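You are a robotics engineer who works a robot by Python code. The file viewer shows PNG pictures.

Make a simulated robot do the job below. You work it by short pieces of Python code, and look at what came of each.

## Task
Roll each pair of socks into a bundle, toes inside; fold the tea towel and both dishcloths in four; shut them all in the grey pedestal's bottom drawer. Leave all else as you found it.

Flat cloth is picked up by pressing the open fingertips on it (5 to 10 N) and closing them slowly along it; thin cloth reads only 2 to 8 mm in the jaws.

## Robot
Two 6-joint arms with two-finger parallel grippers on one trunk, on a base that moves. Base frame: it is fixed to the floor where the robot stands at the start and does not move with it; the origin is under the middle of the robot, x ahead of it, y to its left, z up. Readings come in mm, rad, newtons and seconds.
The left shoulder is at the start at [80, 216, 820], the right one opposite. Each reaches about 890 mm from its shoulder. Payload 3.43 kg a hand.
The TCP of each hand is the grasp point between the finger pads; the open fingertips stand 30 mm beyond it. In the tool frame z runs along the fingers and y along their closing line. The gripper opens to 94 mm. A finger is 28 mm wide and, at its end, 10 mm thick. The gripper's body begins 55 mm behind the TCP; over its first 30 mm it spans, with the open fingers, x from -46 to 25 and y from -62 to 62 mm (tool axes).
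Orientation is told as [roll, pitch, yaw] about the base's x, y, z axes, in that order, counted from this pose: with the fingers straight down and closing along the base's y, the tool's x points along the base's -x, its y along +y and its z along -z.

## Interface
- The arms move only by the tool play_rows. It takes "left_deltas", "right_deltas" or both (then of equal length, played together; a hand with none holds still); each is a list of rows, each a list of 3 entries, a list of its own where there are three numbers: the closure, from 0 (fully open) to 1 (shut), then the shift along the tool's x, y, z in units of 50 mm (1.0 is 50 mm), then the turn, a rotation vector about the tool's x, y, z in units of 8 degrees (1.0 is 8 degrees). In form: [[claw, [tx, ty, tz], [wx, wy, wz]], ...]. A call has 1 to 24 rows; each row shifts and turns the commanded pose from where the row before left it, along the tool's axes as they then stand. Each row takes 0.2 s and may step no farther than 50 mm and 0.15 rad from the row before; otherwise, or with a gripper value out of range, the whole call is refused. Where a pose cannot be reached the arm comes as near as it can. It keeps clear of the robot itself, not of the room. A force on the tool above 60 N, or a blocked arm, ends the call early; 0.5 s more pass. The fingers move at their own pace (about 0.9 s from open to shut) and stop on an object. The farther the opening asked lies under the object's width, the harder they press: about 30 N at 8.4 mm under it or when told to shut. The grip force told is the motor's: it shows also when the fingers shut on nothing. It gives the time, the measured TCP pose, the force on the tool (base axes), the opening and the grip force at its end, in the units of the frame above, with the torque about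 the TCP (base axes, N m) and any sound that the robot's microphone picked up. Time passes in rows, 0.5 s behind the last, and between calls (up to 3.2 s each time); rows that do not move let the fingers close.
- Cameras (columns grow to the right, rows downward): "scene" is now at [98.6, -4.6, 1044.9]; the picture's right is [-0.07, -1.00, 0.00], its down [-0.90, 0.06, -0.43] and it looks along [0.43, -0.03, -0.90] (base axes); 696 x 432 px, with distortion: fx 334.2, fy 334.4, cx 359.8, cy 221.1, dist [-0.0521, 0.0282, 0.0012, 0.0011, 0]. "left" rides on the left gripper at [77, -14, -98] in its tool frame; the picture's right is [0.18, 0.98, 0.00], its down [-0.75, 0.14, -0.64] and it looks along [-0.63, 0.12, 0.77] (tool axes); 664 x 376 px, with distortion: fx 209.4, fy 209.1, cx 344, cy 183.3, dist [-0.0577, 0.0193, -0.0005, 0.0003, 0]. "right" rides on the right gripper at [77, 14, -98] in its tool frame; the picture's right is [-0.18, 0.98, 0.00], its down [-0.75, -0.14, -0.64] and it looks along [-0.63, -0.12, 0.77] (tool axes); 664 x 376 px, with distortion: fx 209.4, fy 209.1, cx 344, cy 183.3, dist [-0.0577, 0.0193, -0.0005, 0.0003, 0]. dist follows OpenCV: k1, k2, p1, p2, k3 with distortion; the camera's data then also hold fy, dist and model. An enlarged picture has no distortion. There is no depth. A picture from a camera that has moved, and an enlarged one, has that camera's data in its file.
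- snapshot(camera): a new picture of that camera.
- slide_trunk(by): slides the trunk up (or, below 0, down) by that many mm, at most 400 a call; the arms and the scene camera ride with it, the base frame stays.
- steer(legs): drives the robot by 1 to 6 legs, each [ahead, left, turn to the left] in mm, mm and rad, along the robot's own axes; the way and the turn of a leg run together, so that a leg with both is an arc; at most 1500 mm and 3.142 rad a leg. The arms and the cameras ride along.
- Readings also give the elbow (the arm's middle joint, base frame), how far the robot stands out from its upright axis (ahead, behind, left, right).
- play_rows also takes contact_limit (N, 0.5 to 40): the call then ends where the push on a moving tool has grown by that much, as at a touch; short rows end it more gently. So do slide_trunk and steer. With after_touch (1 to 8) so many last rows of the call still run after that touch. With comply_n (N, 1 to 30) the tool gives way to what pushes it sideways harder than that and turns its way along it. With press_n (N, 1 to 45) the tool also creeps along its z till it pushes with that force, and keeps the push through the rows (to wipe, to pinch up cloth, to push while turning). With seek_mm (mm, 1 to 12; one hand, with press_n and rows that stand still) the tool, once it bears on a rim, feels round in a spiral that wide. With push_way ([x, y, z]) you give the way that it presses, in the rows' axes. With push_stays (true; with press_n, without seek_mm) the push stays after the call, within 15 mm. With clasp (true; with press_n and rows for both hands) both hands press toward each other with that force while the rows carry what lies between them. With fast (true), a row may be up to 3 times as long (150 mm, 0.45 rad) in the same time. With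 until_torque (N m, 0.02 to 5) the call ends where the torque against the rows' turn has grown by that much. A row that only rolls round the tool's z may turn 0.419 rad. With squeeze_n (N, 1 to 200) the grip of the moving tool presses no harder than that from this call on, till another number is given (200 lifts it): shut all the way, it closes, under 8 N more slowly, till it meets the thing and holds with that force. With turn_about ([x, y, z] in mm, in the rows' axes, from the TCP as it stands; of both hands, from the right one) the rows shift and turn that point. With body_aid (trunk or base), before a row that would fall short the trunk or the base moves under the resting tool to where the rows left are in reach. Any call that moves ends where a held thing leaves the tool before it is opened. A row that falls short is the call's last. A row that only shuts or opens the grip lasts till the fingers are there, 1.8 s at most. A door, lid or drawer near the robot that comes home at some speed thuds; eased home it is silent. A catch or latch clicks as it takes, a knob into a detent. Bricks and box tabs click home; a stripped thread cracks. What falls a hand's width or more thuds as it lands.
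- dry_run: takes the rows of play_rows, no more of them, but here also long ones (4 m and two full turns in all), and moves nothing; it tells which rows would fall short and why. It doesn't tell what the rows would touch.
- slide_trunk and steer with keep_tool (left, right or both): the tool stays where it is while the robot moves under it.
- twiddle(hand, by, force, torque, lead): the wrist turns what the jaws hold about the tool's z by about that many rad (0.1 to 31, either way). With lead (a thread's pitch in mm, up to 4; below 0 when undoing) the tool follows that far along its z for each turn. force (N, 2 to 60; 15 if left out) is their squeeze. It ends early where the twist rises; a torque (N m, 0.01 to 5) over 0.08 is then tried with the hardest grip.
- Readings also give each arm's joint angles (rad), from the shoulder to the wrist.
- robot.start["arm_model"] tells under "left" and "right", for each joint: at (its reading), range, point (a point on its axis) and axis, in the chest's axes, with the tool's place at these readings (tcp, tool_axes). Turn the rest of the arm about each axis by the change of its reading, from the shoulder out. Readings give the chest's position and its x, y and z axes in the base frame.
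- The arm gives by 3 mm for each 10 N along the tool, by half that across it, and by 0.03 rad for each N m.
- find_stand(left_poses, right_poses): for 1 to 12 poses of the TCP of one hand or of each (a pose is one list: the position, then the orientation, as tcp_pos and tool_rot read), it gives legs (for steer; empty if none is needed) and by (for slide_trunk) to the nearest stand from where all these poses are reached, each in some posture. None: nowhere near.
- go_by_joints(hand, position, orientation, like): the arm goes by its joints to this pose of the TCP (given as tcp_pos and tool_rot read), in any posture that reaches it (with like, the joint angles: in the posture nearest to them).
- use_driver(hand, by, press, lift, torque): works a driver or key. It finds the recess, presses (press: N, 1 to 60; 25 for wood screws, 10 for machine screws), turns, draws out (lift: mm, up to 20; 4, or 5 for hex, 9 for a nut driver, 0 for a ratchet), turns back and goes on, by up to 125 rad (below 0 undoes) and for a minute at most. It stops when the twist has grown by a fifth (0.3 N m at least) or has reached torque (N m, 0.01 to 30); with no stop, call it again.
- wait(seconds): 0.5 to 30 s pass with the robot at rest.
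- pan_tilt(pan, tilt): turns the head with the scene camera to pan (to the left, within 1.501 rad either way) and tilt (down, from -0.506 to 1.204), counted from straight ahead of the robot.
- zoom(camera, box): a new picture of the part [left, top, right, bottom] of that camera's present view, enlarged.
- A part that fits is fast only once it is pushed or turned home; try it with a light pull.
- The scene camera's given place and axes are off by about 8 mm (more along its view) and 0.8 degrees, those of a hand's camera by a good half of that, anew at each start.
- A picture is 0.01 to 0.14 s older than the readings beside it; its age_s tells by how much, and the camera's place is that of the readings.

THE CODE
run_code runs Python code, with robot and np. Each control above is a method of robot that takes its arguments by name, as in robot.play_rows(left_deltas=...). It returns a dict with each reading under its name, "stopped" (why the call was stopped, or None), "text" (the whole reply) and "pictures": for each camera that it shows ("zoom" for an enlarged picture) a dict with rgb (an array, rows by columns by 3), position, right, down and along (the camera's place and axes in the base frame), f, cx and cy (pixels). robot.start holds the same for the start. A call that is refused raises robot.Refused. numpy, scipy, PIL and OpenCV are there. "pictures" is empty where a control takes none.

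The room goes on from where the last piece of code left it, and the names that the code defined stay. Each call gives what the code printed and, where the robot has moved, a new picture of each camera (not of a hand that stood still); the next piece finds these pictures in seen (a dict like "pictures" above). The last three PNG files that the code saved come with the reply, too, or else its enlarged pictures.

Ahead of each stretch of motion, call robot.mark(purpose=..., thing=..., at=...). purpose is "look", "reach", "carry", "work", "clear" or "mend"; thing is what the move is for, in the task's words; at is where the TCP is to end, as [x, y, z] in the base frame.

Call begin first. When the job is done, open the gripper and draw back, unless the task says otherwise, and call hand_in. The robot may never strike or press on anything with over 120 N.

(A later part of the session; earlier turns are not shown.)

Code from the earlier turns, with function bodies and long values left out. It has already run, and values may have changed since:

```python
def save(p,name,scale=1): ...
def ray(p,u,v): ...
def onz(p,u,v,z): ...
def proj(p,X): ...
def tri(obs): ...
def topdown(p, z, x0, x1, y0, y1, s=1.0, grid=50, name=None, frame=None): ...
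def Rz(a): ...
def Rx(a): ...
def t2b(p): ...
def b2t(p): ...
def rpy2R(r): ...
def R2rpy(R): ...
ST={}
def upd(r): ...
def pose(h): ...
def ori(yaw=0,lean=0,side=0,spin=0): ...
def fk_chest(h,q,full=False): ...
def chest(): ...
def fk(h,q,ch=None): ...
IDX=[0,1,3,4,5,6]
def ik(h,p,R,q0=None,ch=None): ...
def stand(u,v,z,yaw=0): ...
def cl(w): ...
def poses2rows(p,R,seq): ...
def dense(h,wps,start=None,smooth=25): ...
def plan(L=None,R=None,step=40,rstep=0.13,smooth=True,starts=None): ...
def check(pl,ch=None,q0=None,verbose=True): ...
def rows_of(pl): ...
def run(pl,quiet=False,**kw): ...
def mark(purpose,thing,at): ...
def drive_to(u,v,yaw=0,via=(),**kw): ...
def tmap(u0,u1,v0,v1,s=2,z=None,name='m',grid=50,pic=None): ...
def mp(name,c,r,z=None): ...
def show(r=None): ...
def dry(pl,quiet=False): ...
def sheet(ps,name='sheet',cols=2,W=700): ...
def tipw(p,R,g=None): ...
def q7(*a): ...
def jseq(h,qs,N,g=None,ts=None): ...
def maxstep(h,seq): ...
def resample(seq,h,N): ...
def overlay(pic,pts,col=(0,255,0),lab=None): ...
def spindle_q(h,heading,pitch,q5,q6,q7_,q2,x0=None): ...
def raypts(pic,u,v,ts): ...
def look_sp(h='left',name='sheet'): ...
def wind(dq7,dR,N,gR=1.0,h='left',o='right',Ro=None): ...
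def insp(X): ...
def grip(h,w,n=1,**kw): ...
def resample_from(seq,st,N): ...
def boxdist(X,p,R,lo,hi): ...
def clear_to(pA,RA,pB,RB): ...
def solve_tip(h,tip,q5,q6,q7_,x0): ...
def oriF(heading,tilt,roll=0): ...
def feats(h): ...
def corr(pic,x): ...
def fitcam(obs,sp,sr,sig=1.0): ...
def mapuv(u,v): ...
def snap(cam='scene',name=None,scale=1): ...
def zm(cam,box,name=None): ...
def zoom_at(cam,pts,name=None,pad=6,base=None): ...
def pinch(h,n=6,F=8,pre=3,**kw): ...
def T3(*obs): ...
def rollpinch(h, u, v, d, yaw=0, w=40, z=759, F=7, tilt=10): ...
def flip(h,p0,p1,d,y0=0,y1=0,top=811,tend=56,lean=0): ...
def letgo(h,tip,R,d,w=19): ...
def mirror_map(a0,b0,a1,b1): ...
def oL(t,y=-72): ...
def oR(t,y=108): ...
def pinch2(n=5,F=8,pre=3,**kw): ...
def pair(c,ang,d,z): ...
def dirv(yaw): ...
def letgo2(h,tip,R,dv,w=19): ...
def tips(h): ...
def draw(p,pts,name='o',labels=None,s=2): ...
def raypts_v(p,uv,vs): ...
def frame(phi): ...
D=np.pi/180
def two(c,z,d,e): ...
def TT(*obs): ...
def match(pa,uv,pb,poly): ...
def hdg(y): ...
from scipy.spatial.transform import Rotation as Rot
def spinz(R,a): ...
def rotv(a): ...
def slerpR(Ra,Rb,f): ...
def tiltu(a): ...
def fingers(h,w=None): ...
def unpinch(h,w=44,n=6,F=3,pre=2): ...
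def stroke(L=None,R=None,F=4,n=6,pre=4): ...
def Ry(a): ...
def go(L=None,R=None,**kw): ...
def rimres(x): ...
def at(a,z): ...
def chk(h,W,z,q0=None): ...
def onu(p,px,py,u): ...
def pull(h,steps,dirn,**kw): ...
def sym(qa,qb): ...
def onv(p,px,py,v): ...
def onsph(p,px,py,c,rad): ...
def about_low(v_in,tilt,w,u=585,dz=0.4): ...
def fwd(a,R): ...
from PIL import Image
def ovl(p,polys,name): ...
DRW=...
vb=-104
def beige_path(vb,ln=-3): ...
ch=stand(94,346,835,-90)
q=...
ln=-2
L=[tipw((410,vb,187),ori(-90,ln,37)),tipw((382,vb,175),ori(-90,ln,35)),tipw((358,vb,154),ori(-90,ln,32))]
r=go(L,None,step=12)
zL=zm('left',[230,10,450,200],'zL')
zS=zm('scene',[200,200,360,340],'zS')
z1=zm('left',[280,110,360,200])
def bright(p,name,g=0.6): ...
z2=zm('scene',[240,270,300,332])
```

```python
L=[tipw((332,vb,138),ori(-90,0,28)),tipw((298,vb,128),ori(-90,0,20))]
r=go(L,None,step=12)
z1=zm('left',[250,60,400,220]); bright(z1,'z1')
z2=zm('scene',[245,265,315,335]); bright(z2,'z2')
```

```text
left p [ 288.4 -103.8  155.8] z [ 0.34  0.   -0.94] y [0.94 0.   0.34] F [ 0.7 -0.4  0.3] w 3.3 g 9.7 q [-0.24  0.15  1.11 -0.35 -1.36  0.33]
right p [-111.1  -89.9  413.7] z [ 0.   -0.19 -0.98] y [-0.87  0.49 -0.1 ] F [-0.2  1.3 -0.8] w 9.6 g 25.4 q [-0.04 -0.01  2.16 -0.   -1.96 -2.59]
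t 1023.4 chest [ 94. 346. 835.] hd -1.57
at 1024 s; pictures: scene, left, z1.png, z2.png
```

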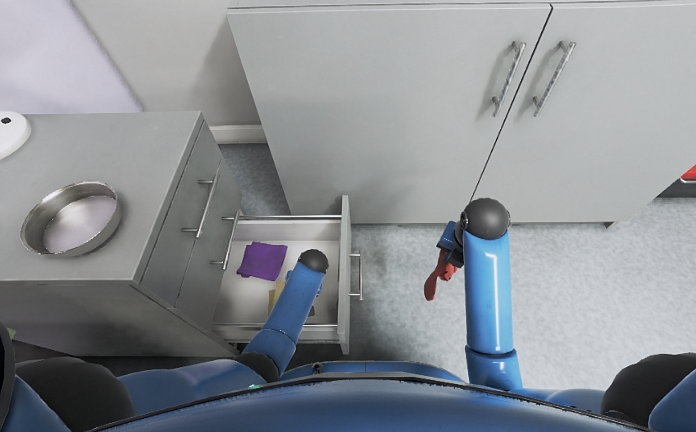

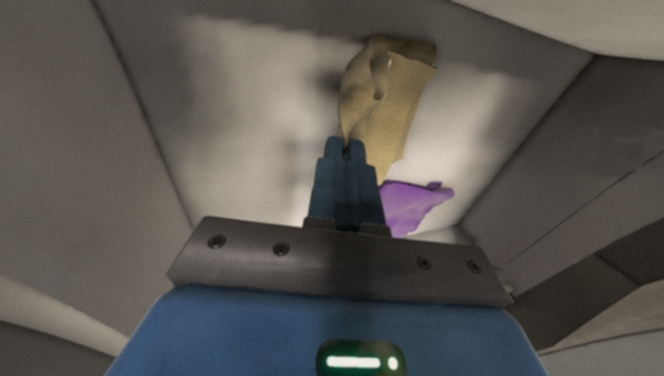

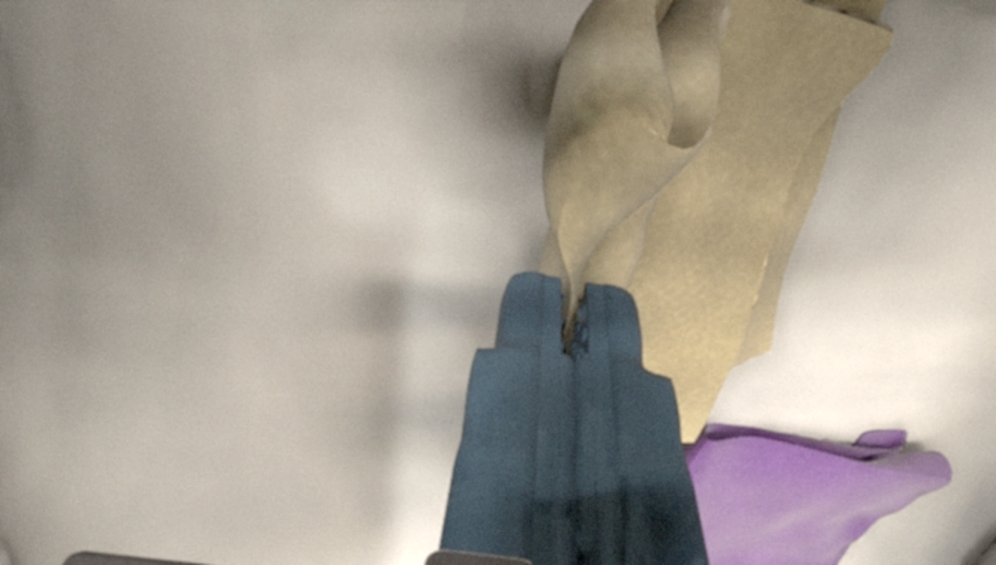

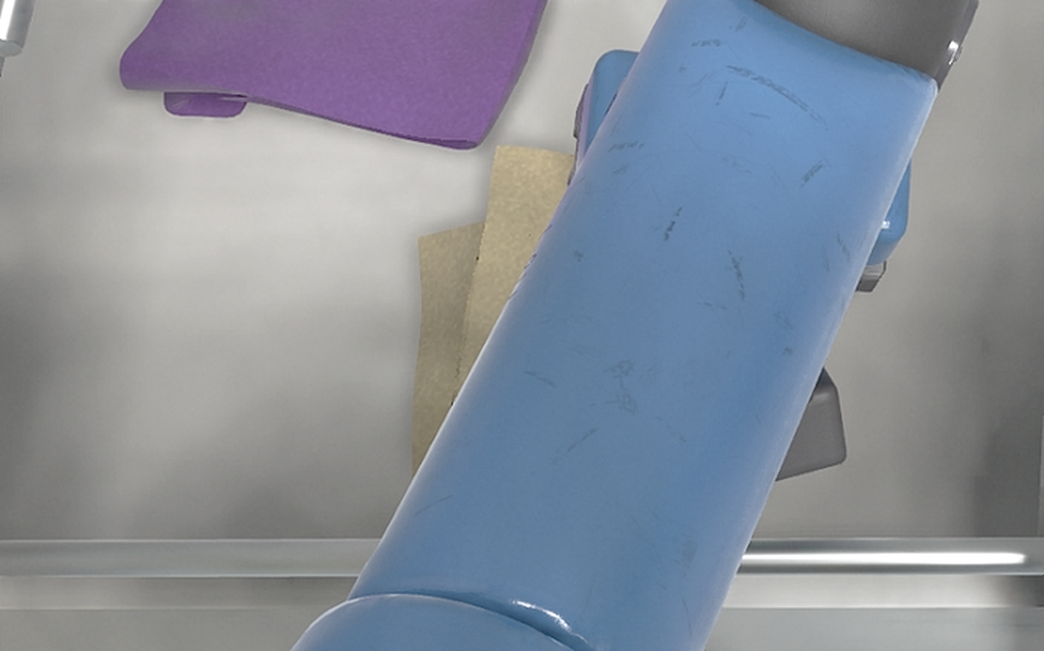

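```python
for P in [(290,-150,75),(300,-150,75),(311,-150,75),(325,-150,75),(340,-150,75),(360,-150,75),(385,-150,75)]:
    print(P,(proj(z1,t2b(np.array([P],float)))*1.5).round(0))
print('top corner',TT((z1,692/1.5,445/1.5),(z2,497/1.5,148/1.5)))
print('low corner',TT((z1,772/1.5,348/1.5),(z2,418/1.5,238/1.5)))
z3=zm('left',[370,130,430,200]); bright(z3,'z3')
z4=zm('scene',[262,272,292,312]); bright(z4,'z4')
z5=zm('left',[320,20,450,130]); bright(z5,'z5')
```

```text
(290, -150, 75) [[446. 373.]]
(300, -150, 75) [[479. 371.]]
(311, -150, 75) [[515. 369.]]
(325, -150, 75) [[559. 367.]]
(340, -150, 75) [[603. 365.]]
(360, -150, 75) [[659. 362.]]
(385, -150, 75) [[724. 358.]]
top corner (array([ 374.686, -175.628,   88.306]), 0.6)
low corner (array([ 401.923, -146.622,   76.313]), 0.7)
at 1024 s; pictures: z3.png, z4.png, z5.png
```

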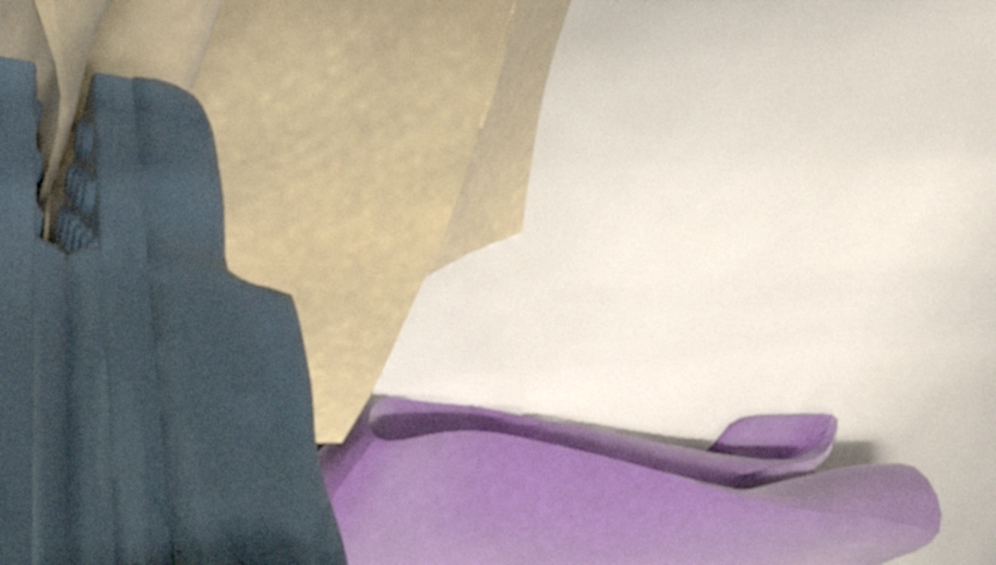

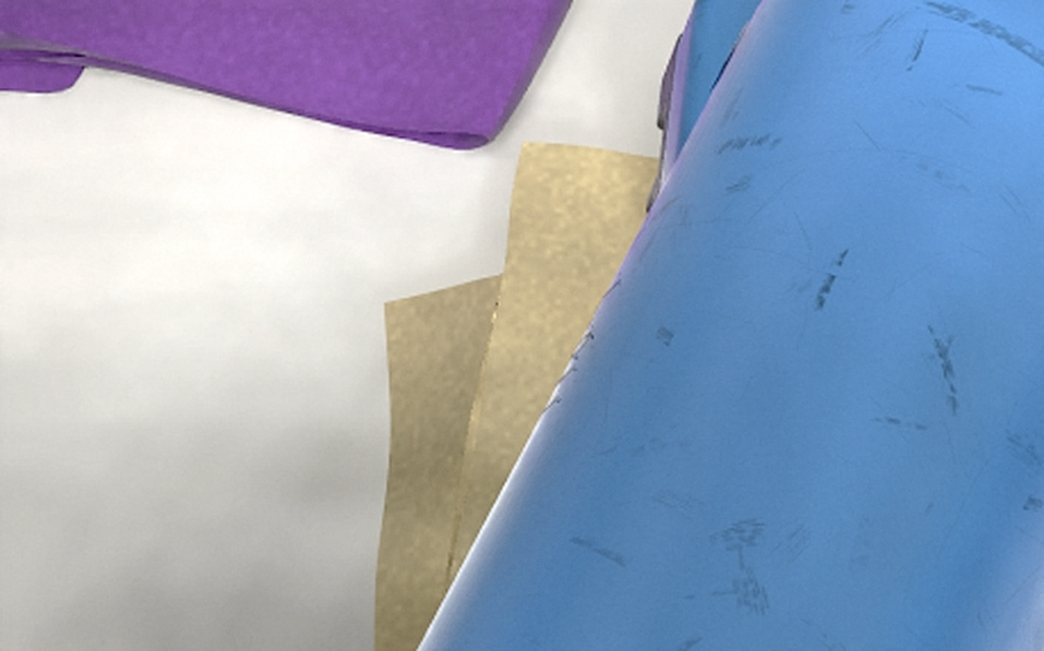

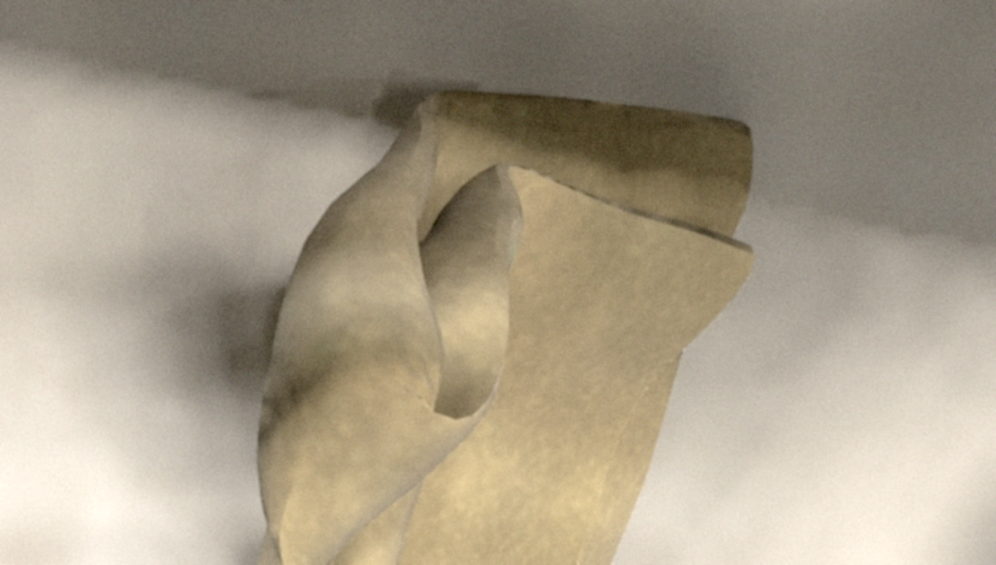

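```python
for nm,(px,py),zs in [('bot near a',(430,95),(80,95)),('bot near corner',(750,125),(78,88)),('top near corner',(752,250),(88,100)),('top near a',(505,167),(100,115)),('spine near end',(455,415),(125,135,145)),('dark line',(100,60),(73,)),('dark line',(990,243),(73,))]:
    print(nm,[b2t(onz(z5,px/1.5,py/1.5,z)).round(0).tolist() for z in zs])
pl_=snap('left'); ovl(pl_,DRW+[([(640,0,73),(160,0,73)],(0,255,255))],'ov')
```

```text
bot near a [[325.0, -36.0, 80.0], [317.0, -35.0, 95.0]]
bot near corner [[384.0, -32.0, 78.0], [375.0, -31.0, 88.0]]
top near corner [[385.0, -47.0, 88.0], [374.0, -46.0, 100.0]]
top near a [[328.0, -41.0, 100.0], [319.0, -39.0, 115.0]]
spine near end [[315.0, -65.0, 125.0], [309.0, -62.0, 135.0], [303.0, -58.0, 145.0]]
dark line [[279.0, -40.0, 73.0]]
dark line [[457.0, -42.0, 73.0]]
at 1024 s; pictures: ov.png
```

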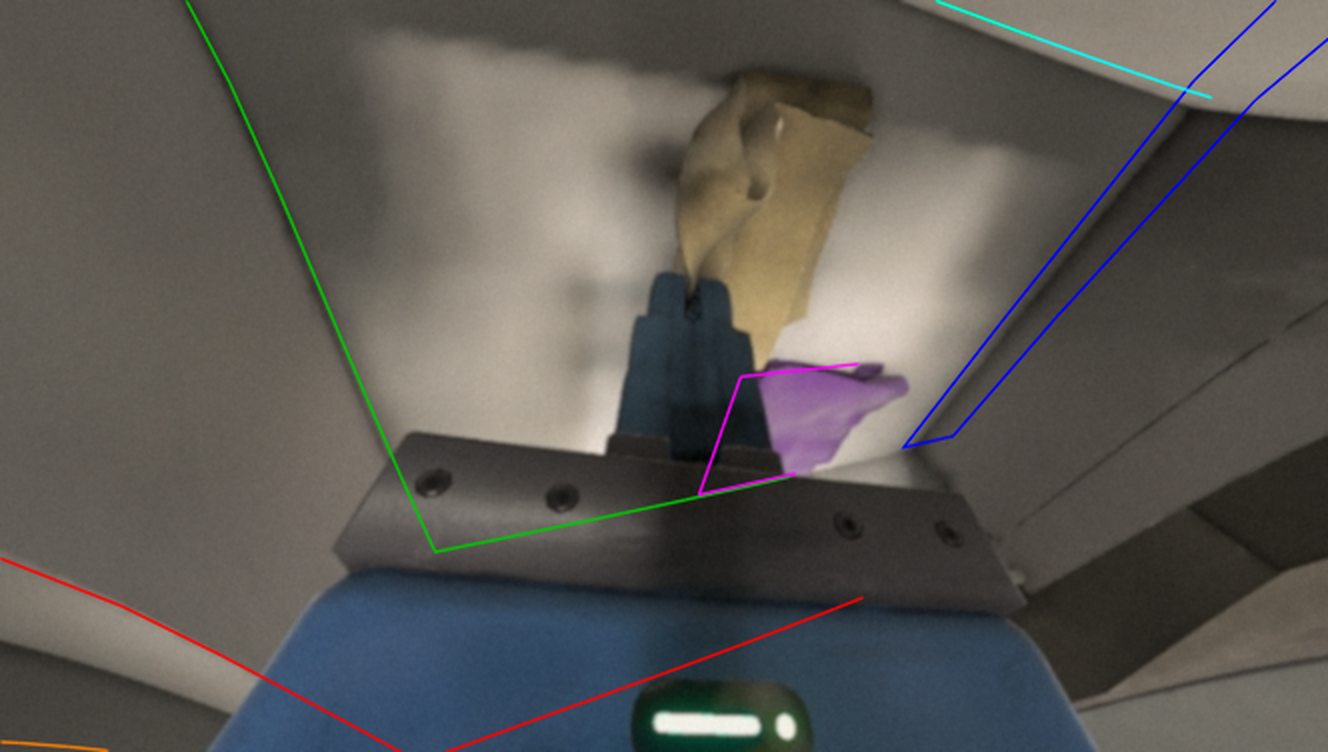

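```python
L=[tipw((280,vb,124),ori(-90,0,14)),tipw((263,vb,116),ori(-90,0,9))]
r=go(L,None,step=10)
z1=zm('left',[290,20,470,210]); bright(z1,'z1')
z2=zm('scene',[255,265,335,335]); bright(z2,'z2')
```

```text
left p [ 258.2 -104.1  145.7] z [ 0.16  0.   -0.99] y [0.99 0.   0.16] F [-1.  -3.3  0.3] w 3.3 g 9.9 q [-0.22  0.14  1.11 -0.16 -1.3   0.27]
right p [-111.1  -89.9  413.7] z [ 0.   -0.19 -0.98] y [-0.87  0.49 -0.1 ] F [-0.3  1.2 -0.7] w 9.6 g 24.9 q [-0.04 -0.01  2.17 -0.   -1.96 -2.59]
t 1024.7 chest [ 94. 346. 835.] hd -1.57
at 1025 s; pictures: scene, left, z1.png, z2.png
```

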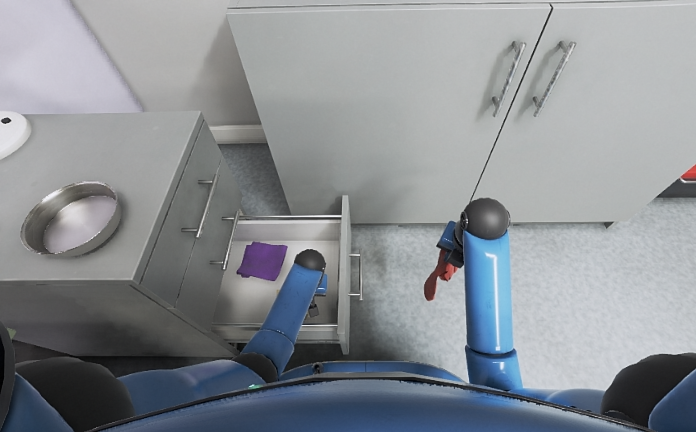

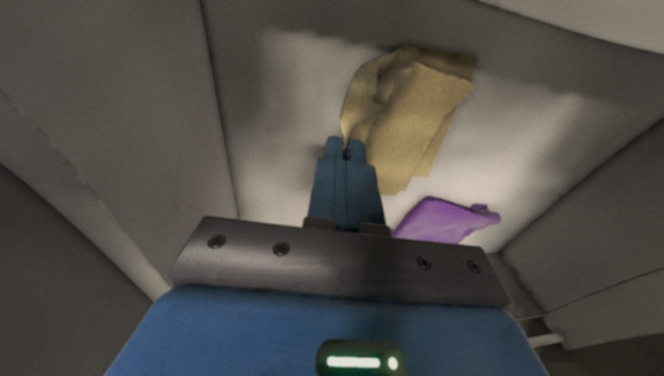

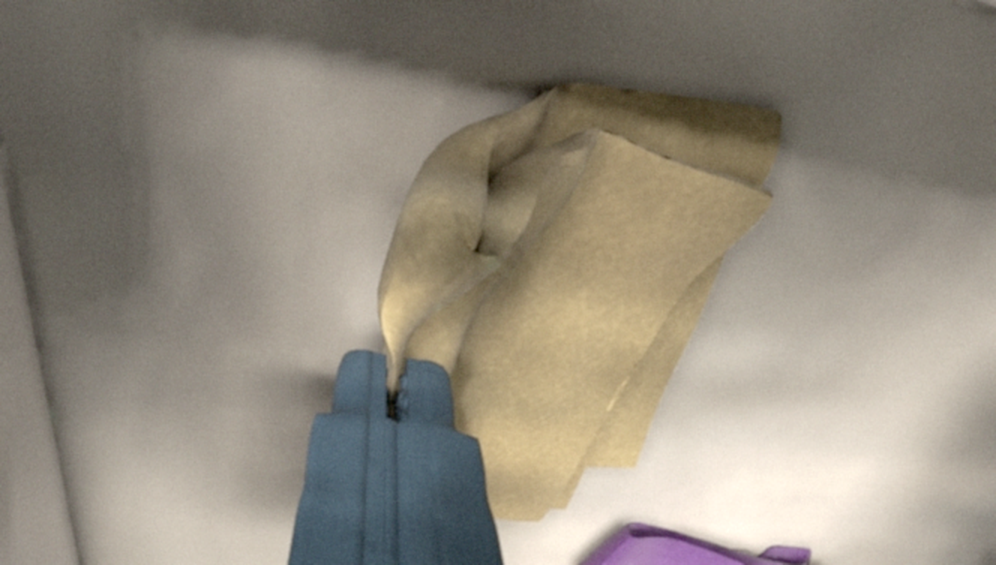

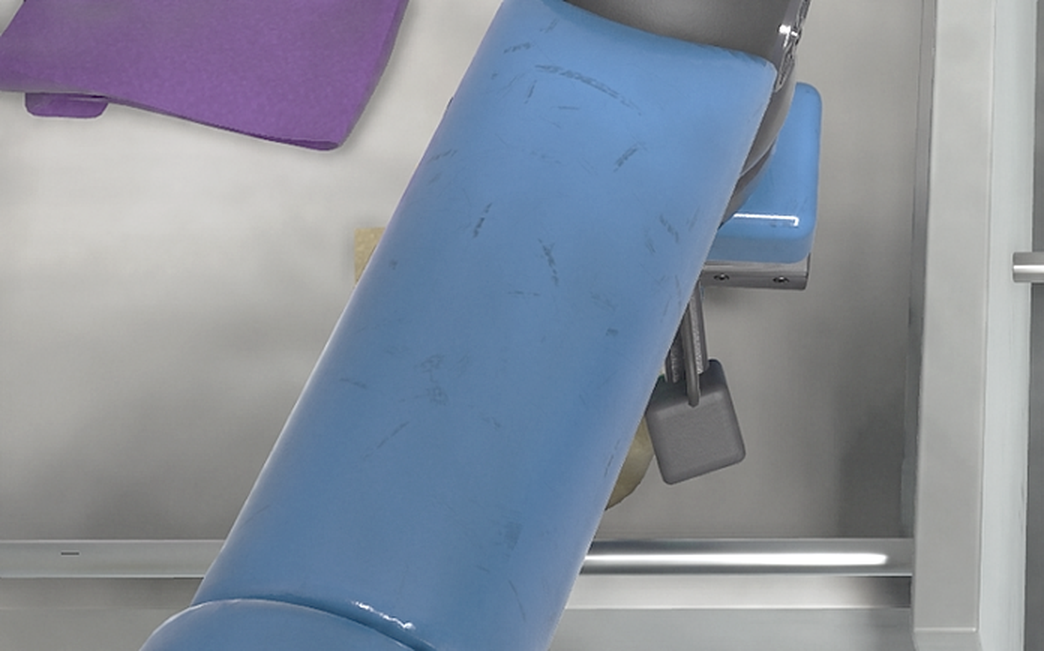

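```python
z3=zm('left',[372,135,462,200]); bright(z3,'z3',0.9)
for px,py,z in [(637,465,75),(568,508,80),(543,520,84),(780,112,78),(773,195,86),(590,467,75),(720,262,76)]:
    print((px,py),b2t(onz(z1,px/1.5,py/1.5,z)).round(0))
print(TT((z1,637/1.5,465/1.5),(z2,355/1.5,229/1.5)))
```

```text
(637, 465) [ 376. -149.   75.]
(568, 508) [ 352. -168.   80.]
(543, 520) [ 341. -171.   84.]
(780, 112) [357. -33.  78.]
(773, 195) [361. -50.  86.]
(590, 467) [ 357. -151.   75.]
(720, 262) [364. -71.  76.]
(array([ 376.828, -150.539,   73.724]), 0.9)
at 1025 s; pictures: z3.png
```

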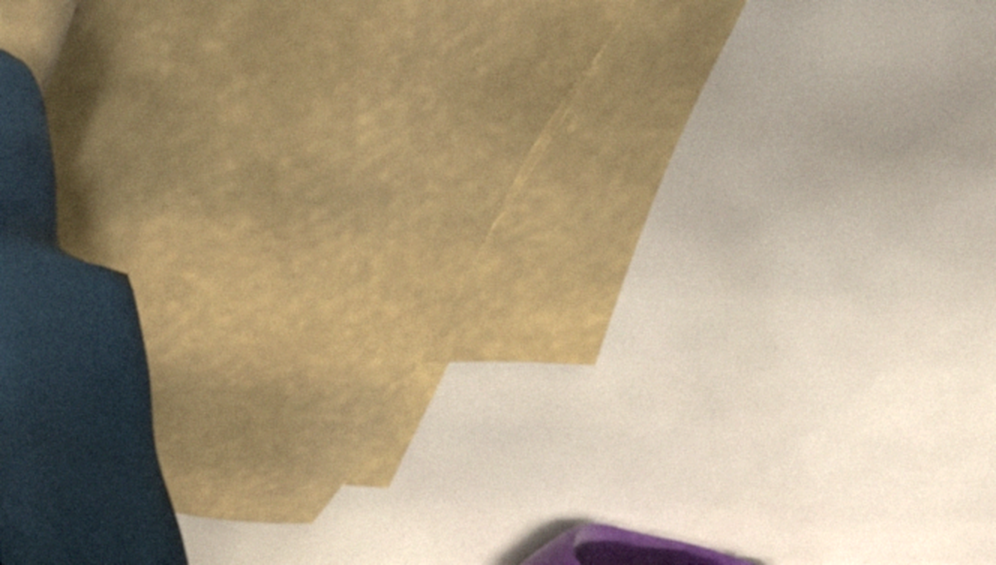

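```python
acc=[]
for i in range(6):
    z4=zm('left',[392,155,437,198]); acc.append(z4['rgb'].astype(float))
im=np.mean(acc,0).mean(2); 
from scipy import ndimage as ndi
msk=np.mean(acc,0)[...,2]<0.8*np.mean(acc,0)[...,0]
lo,hi=np.percentile(im[msk],[1,99.8]); out=np.clip((im-lo)/(hi-lo),0,1)*255
Image.fromarray(out.astype(np.uint8)).resize((out.shape[1]*2,out.shape[0]*2),Image.LANCZOS).save('z4.png')
z6=zm('left',[325,105,390,160]); bright(z6,'z6',0.9)
```

```text
at 1025 s; pictures: z4.png, z6.png
```

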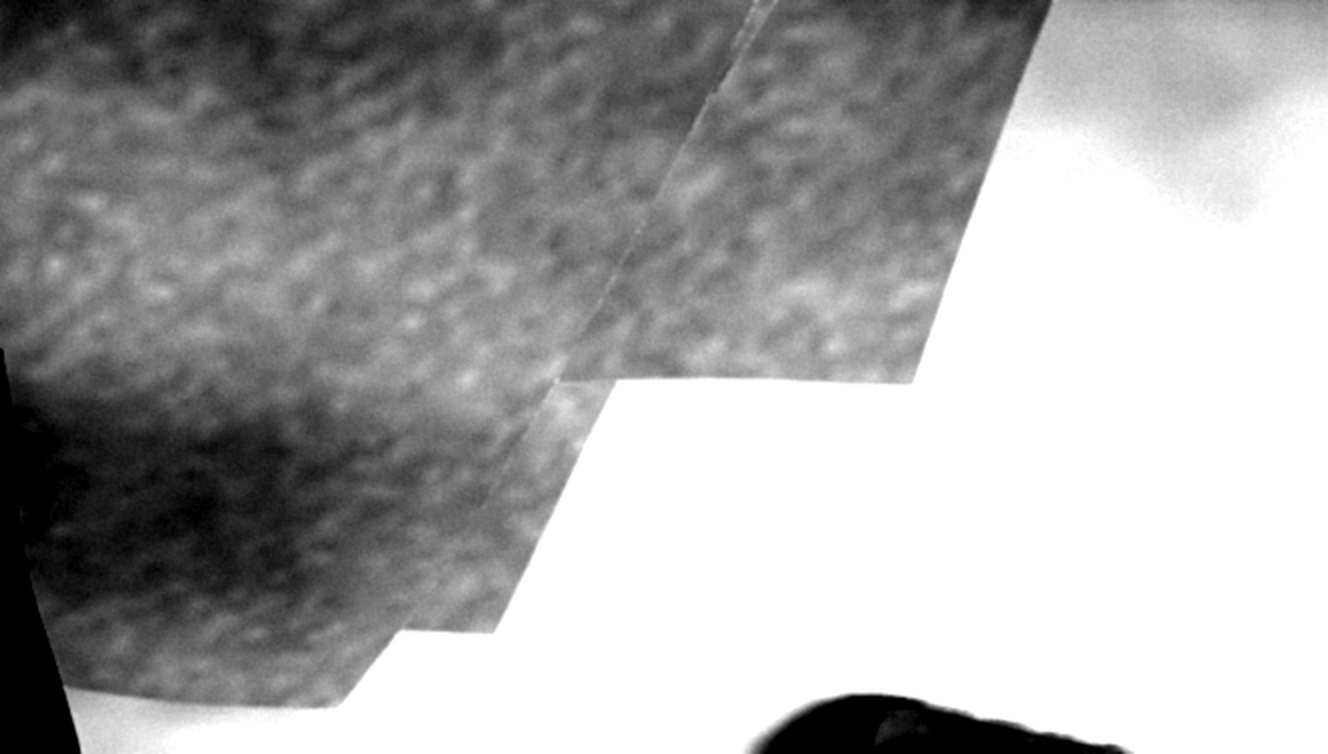

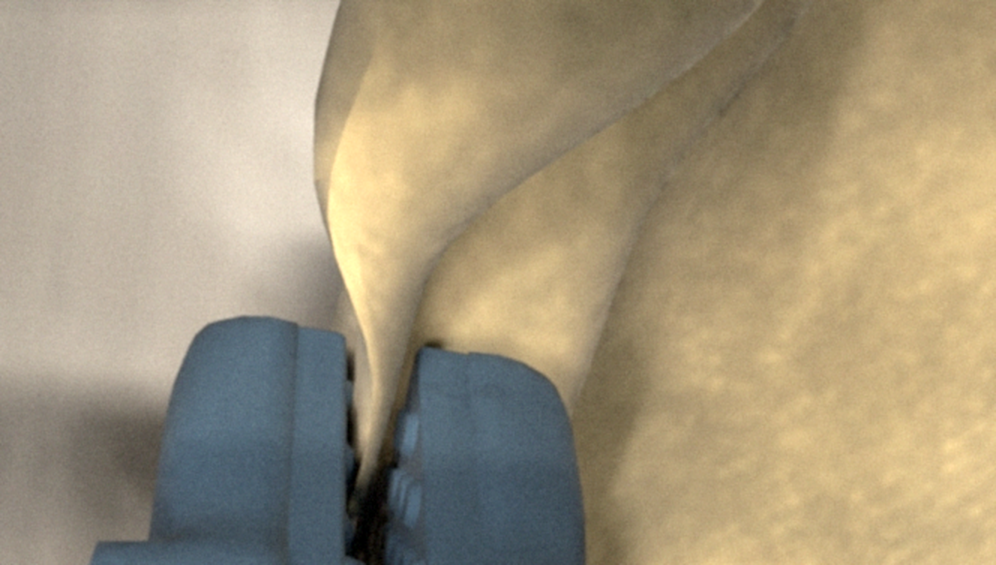

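```python
p,Rm=pose('left')
for px,py in [(668,483),(745,458),(720,360),(645,410)]:
    print((px,py),[(z,(Rm.T@(b2t(onz(z2,px/1.5,py/1.5,z))-p)).round(0).tolist()) for z in (240,255,270)])
L=[tipw((262,vb,100),ori(-90,0,9)),tipw((272,vb,87),ori(-90,0,12)),tipw((300,vb,84),ori(-90,-1,19)),tipw((340,vb,83.5),ori(-90,-2,29)),tipw((405,vb,83.5),ori(-90,-2,39))]
pl=plan(L,None,12,0.14,True); check(pl); print(dry(pl,True))
```

```text
(668, 483) [(240, [95.0, -10.0, -97.0]), (255, [100.0, -10.0, -112.0]), (270, [105.0, -10.0, -127.0])]
(745, 458) [(240, [89.0, -30.0, -100.0]), (255, [94.0, -30.0, -115.0]), (270, [98.0, -30.0, -130.0])]
(720, 360) [(240, [61.0, -22.0, -99.0]), (255, [66.0, -22.0, -114.0]), (270, [71.0, -21.0, -129.0])]
(645, 410) [(240, [75.0, -2.0, -96.0]), (255, [80.0, -2.0, -111.0]), (270, [85.0, -2.0, -126.0])]
left 13 rows; max err 0.5 at 12 min [-0.22  0.16  0.22 -0.8  -1.25  0.28] max [-0.13  0.49  1.05 -0.16 -1.03  0.69] end [-0.13  0.49  0.22 -0.8  -1.03  0.69]
every row is in reach
at 1025 s; pictures: scene
```

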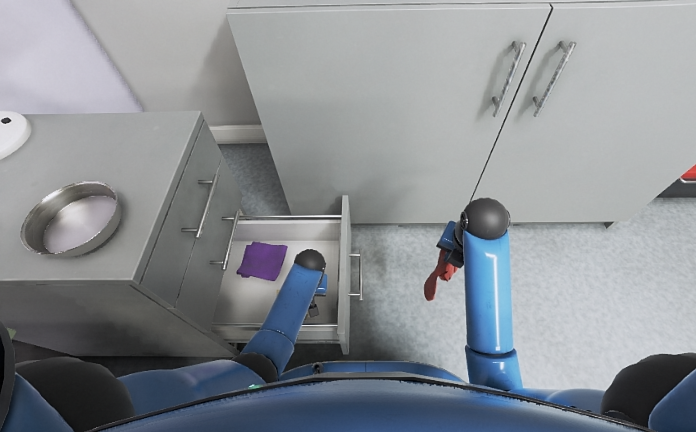

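```python
pl_=snap('left')
z7=zm('left',[440,0,664,130]); bright(z7,'z7',0.8)
for px,py in [(905/2,0),(1050/2,70/2),(1185/2,110/2)]:
    pass
print([b2t(onz(pl_,px,py,73)).round(0) for px,py in [(492,3),(560,32),(640,52),(235,200),(205,20)]])
```

```text
[array([353.,  -2.,  73.]), array([422.,  -6.,  73.]), array([512.,  -6.,  73.]), array([ 171., -195.,   73.]), array([174., -44.,  73.])]
at 1025 s; pictures: z7.png
```

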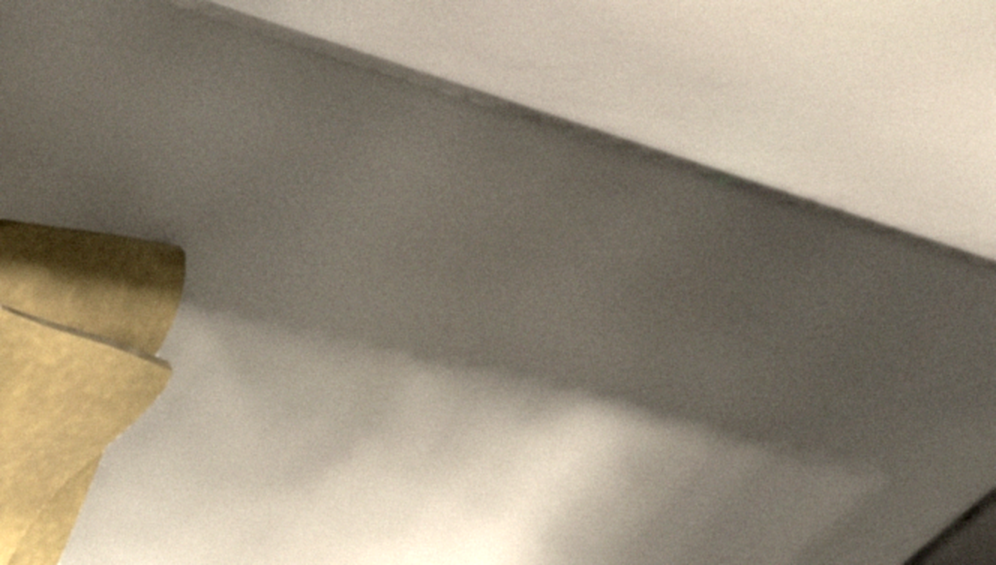

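```python
mark('carry','beige dishcloth',(385,-108,107))
L=[tipw((262,-107,100),ori(-90,0,9)),tipw((272,-109,87),ori(-88,0,12)),tipw((300,-108,84),ori(-86,0,19)),tipw((340,-107,83.5),ori(-86,0,29)),tipw((400,-106,83.5),ori(-86,0,38))]
pl=plan(L,None,12,0.14,True); check(pl)
r=go(L,None,step=10)
z1=zm('left',[270,10,480,210]); bright(z1,'z1')
z2=zm('scene',[225,250,305,335]); bright(z2,'z2')
```

```text
left 13 rows; max err 0.6 at 12 min [-0.22  0.17  0.22 -0.78 -1.25  0.28] max [-0.14  0.49  1.04 -0.16 -1.03  0.73] end [-0.14  0.49  0.22 -0.78 -1.03  0.73]
left p [ 381.3 -107.2  107. ] z [ 0.61  0.04 -0.79] y [0.79 0.05 0.61] F [-0.5 -2.1  1.7] w 3.1 g 9.9 q [-0.14  0.49  0.23 -0.77 -1.03  0.72]
right p [-111.1  -89.9  413.5] z [ 0.   -0.19 -0.98] y [-0.87  0.49 -0.1 ] F [-0.1  0.4 -0.4] w 9.6 g 26.1 q [-0.04 -0.01  2.16 -0.   -1.96 -2.59]
t 1028.1 chest [ 94. 345. 836.] hd -1.572
at 1028 s; pictures: scene, left, z1.png, z2.png
```

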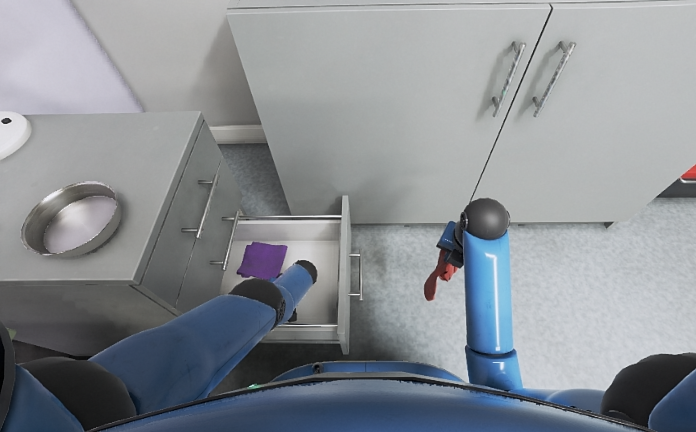

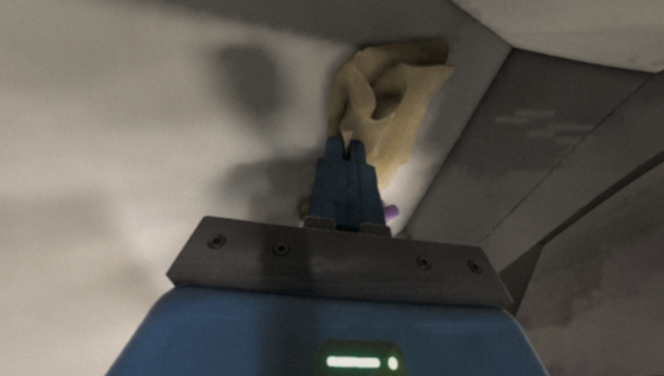

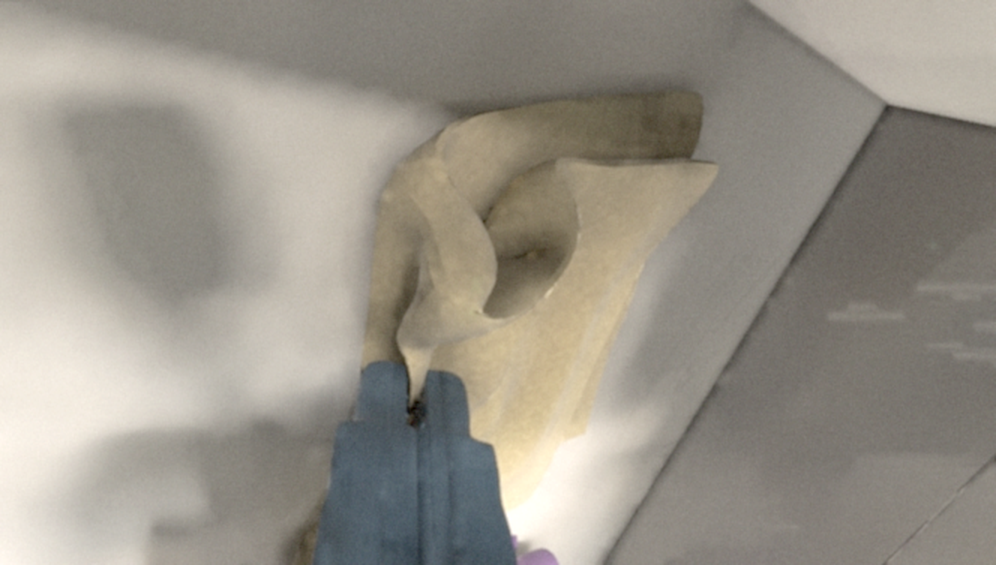

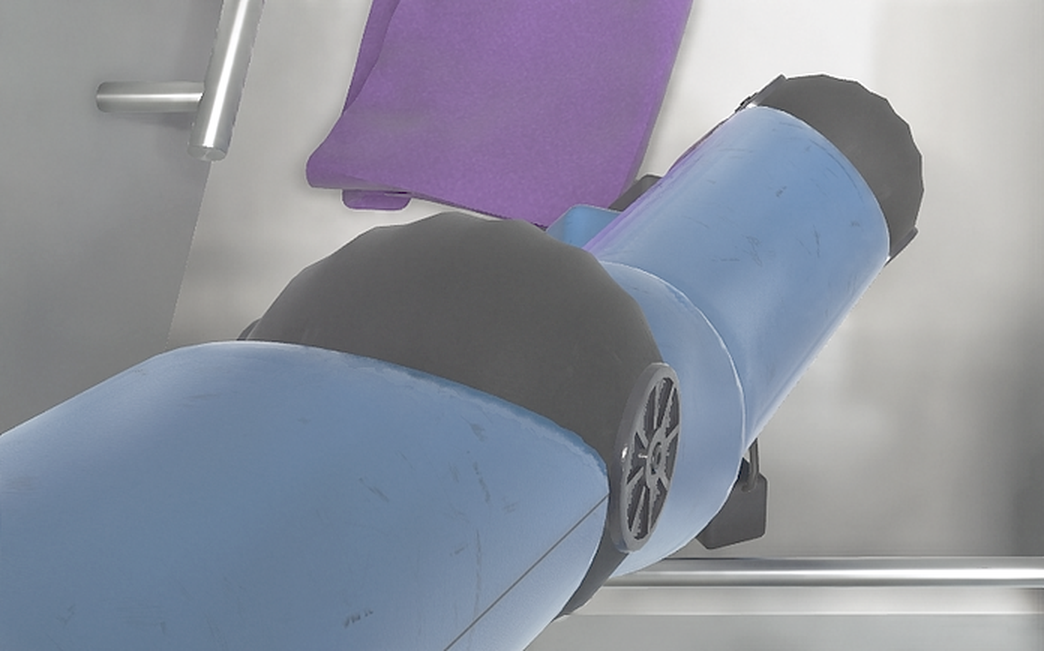

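```python
for px,py,z in [(585,432,75),(700,95,78),(718,165,86),(380,200,80),(365,350,80),(300,530,80),(440,130,90),(520,510,80)]:
    print((px,py),b2t(onz(z1,px/1.5,py/1.5,z)).round(0))
print(tips('left'))
```

```text
(585, 432) [ 513. -141.   75.]
(700, 95) [480. -26.  78.]
(718, 165) [491. -39.  86.]
(380, 200) [381. -57.  80.]
(365, 350) [385. -88.  80.]
(300, 530) [ 375. -140.   80.]
(440, 130) [383. -43.  90.]
(520, 510) [ 481. -169.   80.]
[ 399.579 -106.028   83.264]
at 1028 s; pictures: none, as the robot has not moved
```

```python
mark('clear','beige dishcloth',(320,-112,215))
Rr=ori(-86,0,38); zt=Rr[:,2]
p0=np.array([383,-107,87.])
L=[tipw((391,-106.5,85),Rr),tipw(p0,Rr),tipw(p0+[0,0,2],Rr,cl(12)),tipw(p0+[-1,0,4],Rr,cl(20)),tipw(p0+[-2,0,5],Rr,cl(22))]
r=go(L,None,step=10,smooth=False,quiet=True)
L=[tipw(p0+[-2,0,5]-25*zt,Rr,cl(22)),tipw((345,-112,150),ori(-88,0,30),cl(22)),tipw((335,-115,200),ori(-90,2,24),cl(22))]
r=go(L,None,step=20)
z1=zm('left',[290,40,480,210]); bright(z1,'z1')
z2=zm('scene',[225,250,305,335]); bright(z2,'z2')
```

```text
left p [ 322.7 -112.6  227.1] z [ 0.41 -0.04 -0.91] y [ 0.91 -0.    0.41] F [ 0.3 -0.2  0. ] w 22.3 g 0.0 q [-0.18  0.07  1.43 -0.42 -1.54  0.2 ]
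right p [-111.1  -89.9  413.6] z [ 0.   -0.19 -0.98] y [-0.87  0.49 -0.1 ] F [-0.4 -0.  -0.5] w 9.6 g 25.4 q [-0.04 -0.01  2.17 -0.   -1.96 -2.59]
t 1031.2 chest [ 94. 346. 834.] hd -1.572
at 1031 s; pictures: scene, left, z1.png, z2.png
```

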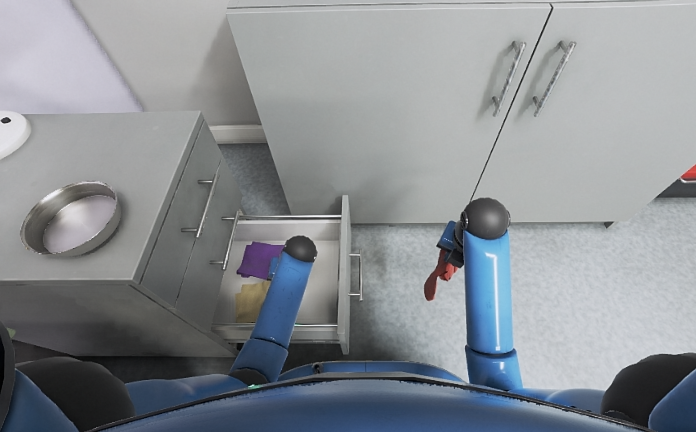

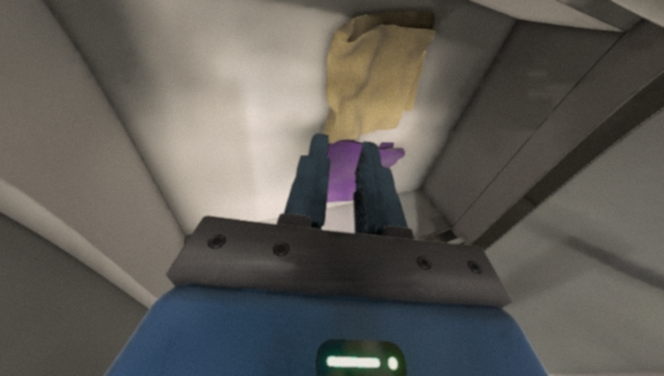

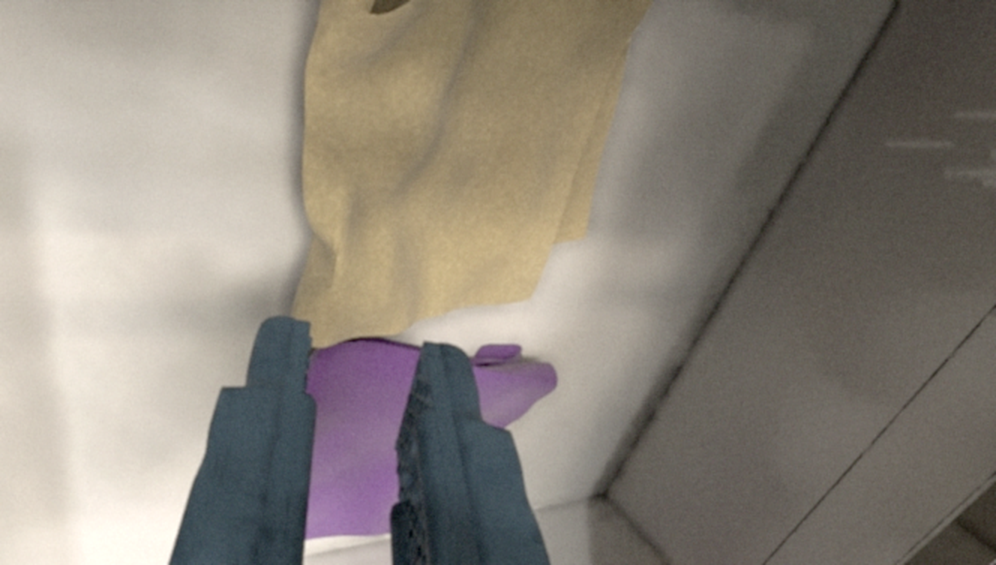

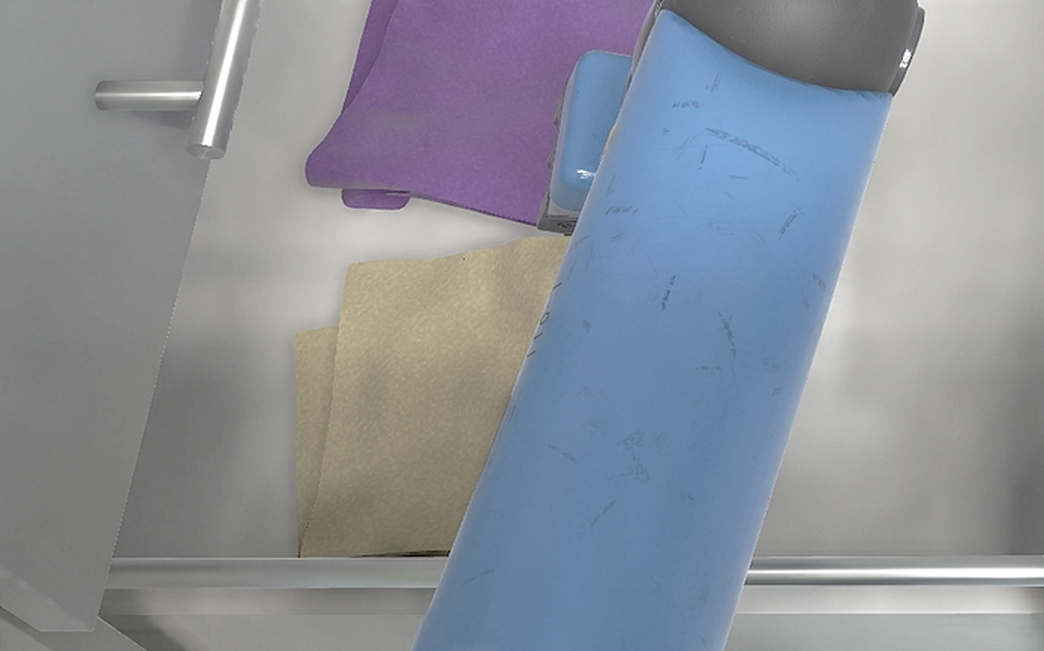

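```python
z1=zm('left',[300,0,460,160]); bright(z1,'z1')
pl_=snap('left')
for px,py,z in [(352,18,82),(333,45,82),(328,85,82),(329,118,80),(326,137,80),(434,12,80),(414,108,75),(398,127,80)]:
    print((px,py),b2t(onz(pl_,px,py,z)).round(0))
print(ST['left_joint angles'],ST['right_joint angles'],ST['stands out'])
```

```text
(352, 18) [381. -44.  82.]
(333, 45) [366. -68.  82.]
(328, 85) [ 366. -107.   82.]
(329, 118) [ 374. -147.   80.]
(326, 137) [ 373. -174.   80.]
(434, 12) [478. -24.  80.]
(414, 108) [ 511. -136.   75.]
(398, 127) [ 489. -164.   80.]
[-0.185, 0.07, 0.0, 1.426, -0.421, -1.536, 0.201] [-0.035, -0.012, 0.0, 2.166, -0.003, -1.965, -2.588] [500.0, 410.0, 380.0, 370.0]
at 1031 s; pictures: z1.png
```

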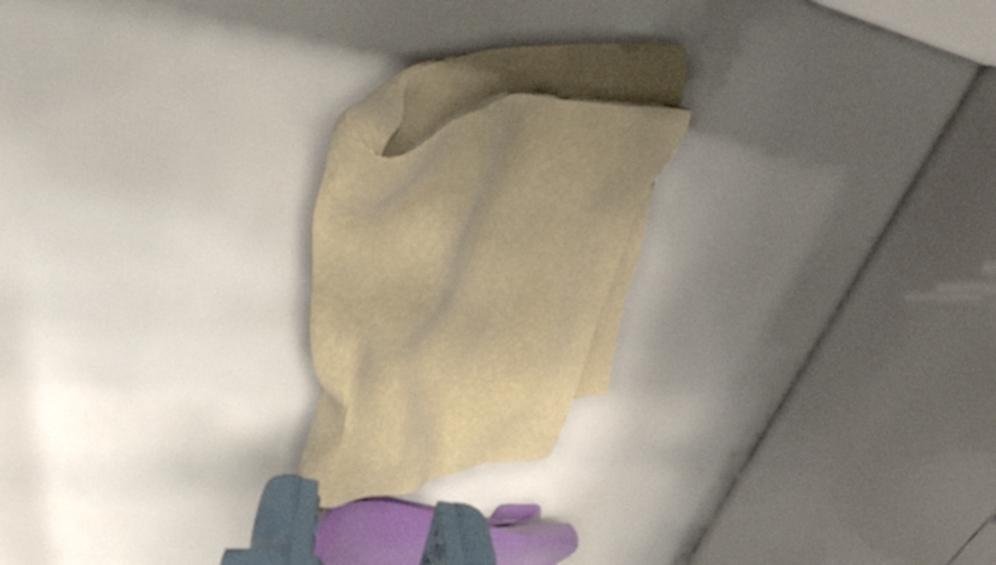

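```python
def oR(yaw,lv,tu):
    "fingers tipped toward -v by lv and toward +u by tu"
    return Rot.from_rotvec([-lv*D,0,0]).as_matrix()@Rot.from_rotvec([0,-tu*D,0]).as_matrix()@ori(yaw)
oRR=oR; del oR
print(oRR(90,10,20)[:,2].round(2),oRR(90,10,20)[:,1].round(2))
def joints_w(h,q,ch):
    p,Rm,pts=fk_chest(h,q,full=True); c,Rc_=ch
    return [c+Rc_@x for x in pts],c+Rc_@p,Rc_@Rm
def segd(a,b,c,d):
    A=np.linspace(a,b,25); B=np.linspace(c,d,25); return np.linalg.norm(A[:,None]-B[None],axis=2).min()
def caps(h,q,ch):
    P,p,Rm=joints_w(h,q,ch)
    return [(P[1],P[3],60,'upper'),(P[3],P[5],50,'fore'),(P[5],p-60*Rm[:,2],45,'wrist'),(p+Rm@[0,-45,-90],p+Rm@[0,45,-90],40,'body'),(p+Rm@[77,0,-105],p+Rm@[77,0,-110],28,'cam'),(p-55*Rm[:,2],p+30*Rm[:,2],22,'fing')]
def armgap(qL,qR,ch):
    return min((round(segd(a,b,c,d)-r1-r2),n1,n2) for a,b,r1,n1 in caps('left',qL,ch) for c,d,r2,n2 in caps('right',qR,ch))
chH=stand(94,346,834,-90); chL=stand(94,346,745,-90)
qR=np.array(ST['right_joint angles'])
qP=q7(0.08,0.12,2.42,0,-0.95,0.0)
for ch in (chH,chL):
    P,p,Rm=joints_w('left',qP,ch); print('park',[x.round(0).tolist() for x in (P[3],P[5],p+30*Rm[:,2])],Rm[:,2].round(2))
inH=[((0,-105,415),oRR(70,16,3)),((140,-110,425),oRR(82,14,6)),((255,-110,405),oRR(90,10,6))]
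inL=[((255,-110,316),oRR(90,10,6)),((285,-105,215),oRR(90,10,0)),((300,-98,188),oRR(90,12,-2)),((340,-88,138),oRR(90,15,3)),((325,-84,112),oRR(90,9,12)),((297,-80,91),oRR(90,3,19))]
for ch,Ws in ((chH,inH),(chL,inL)):
    for t_,R_ in Ws:
        w=tipw(t_,R_); qR,e=ik('right',w[0],w[1],q0=qR,ch=ch); print(t_,qR[IDX].round(2),round(e,1),armgap(qP,qR,ch))
```

```text
[ 0.34 -0.16 -0.93] [-0.94 -0.06 -0.34]
park [[316.0, 186.0, 479.0], [333.0, -23.0, 720.0], [352.0, -258.0, 724.0]] [ 0.08 -1.    0.02]
park [[316.0, 186.0, 390.0], [333.0, -23.0, 631.0], [352.0, -258.0, 635.0]] [ 0.08 -1.    0.02]
(0, -105, 415) [-0.34  0.04  2.19 -0.05 -1.95 -2.48] 0.0 (245, 'body', 'body')
(140, -110, 425) [-0.64  0.24  1.98 -0.06 -1.96 -2.41] 0.0 (124, 'body', 'fore')
(255, -110, 405) [-0.81  0.44  1.61 -0.05 -1.85 -2.36] 0.0 (35, 'fore', 'fore')
(255, -110, 316) [-0.81  0.44  1.61 -0.05 -1.85 -2.36] 0.0 (35, 'fore', 'fore')
(285, -105, 215) [-0.89  0.49  1.2  -0.14 -1.59 -2.26] 0.0 (51, 'fore', 'fore')
(300, -98, 188) [-0.94  0.53  1.05 -0.19 -1.49 -2.19] 0.0 (43, 'fore', 'fore')
(340, -88, 138) [-0.99  0.59  0.77 -0.2  -1.19 -2.1 ] 0.0 (38, 'fore', 'fore')
(325, -84, 112) [-0.9   0.5   0.86  0.01 -1.09 -2.26] 0.0 (87, 'fore', 'fore')
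(297, -80, 91) [-0.8   0.42  0.9   0.22 -1.05 -2.44] 0.0 (138, 'fore', 'fore')
at 1031 s; pictures: none, as the robot has not moved
```

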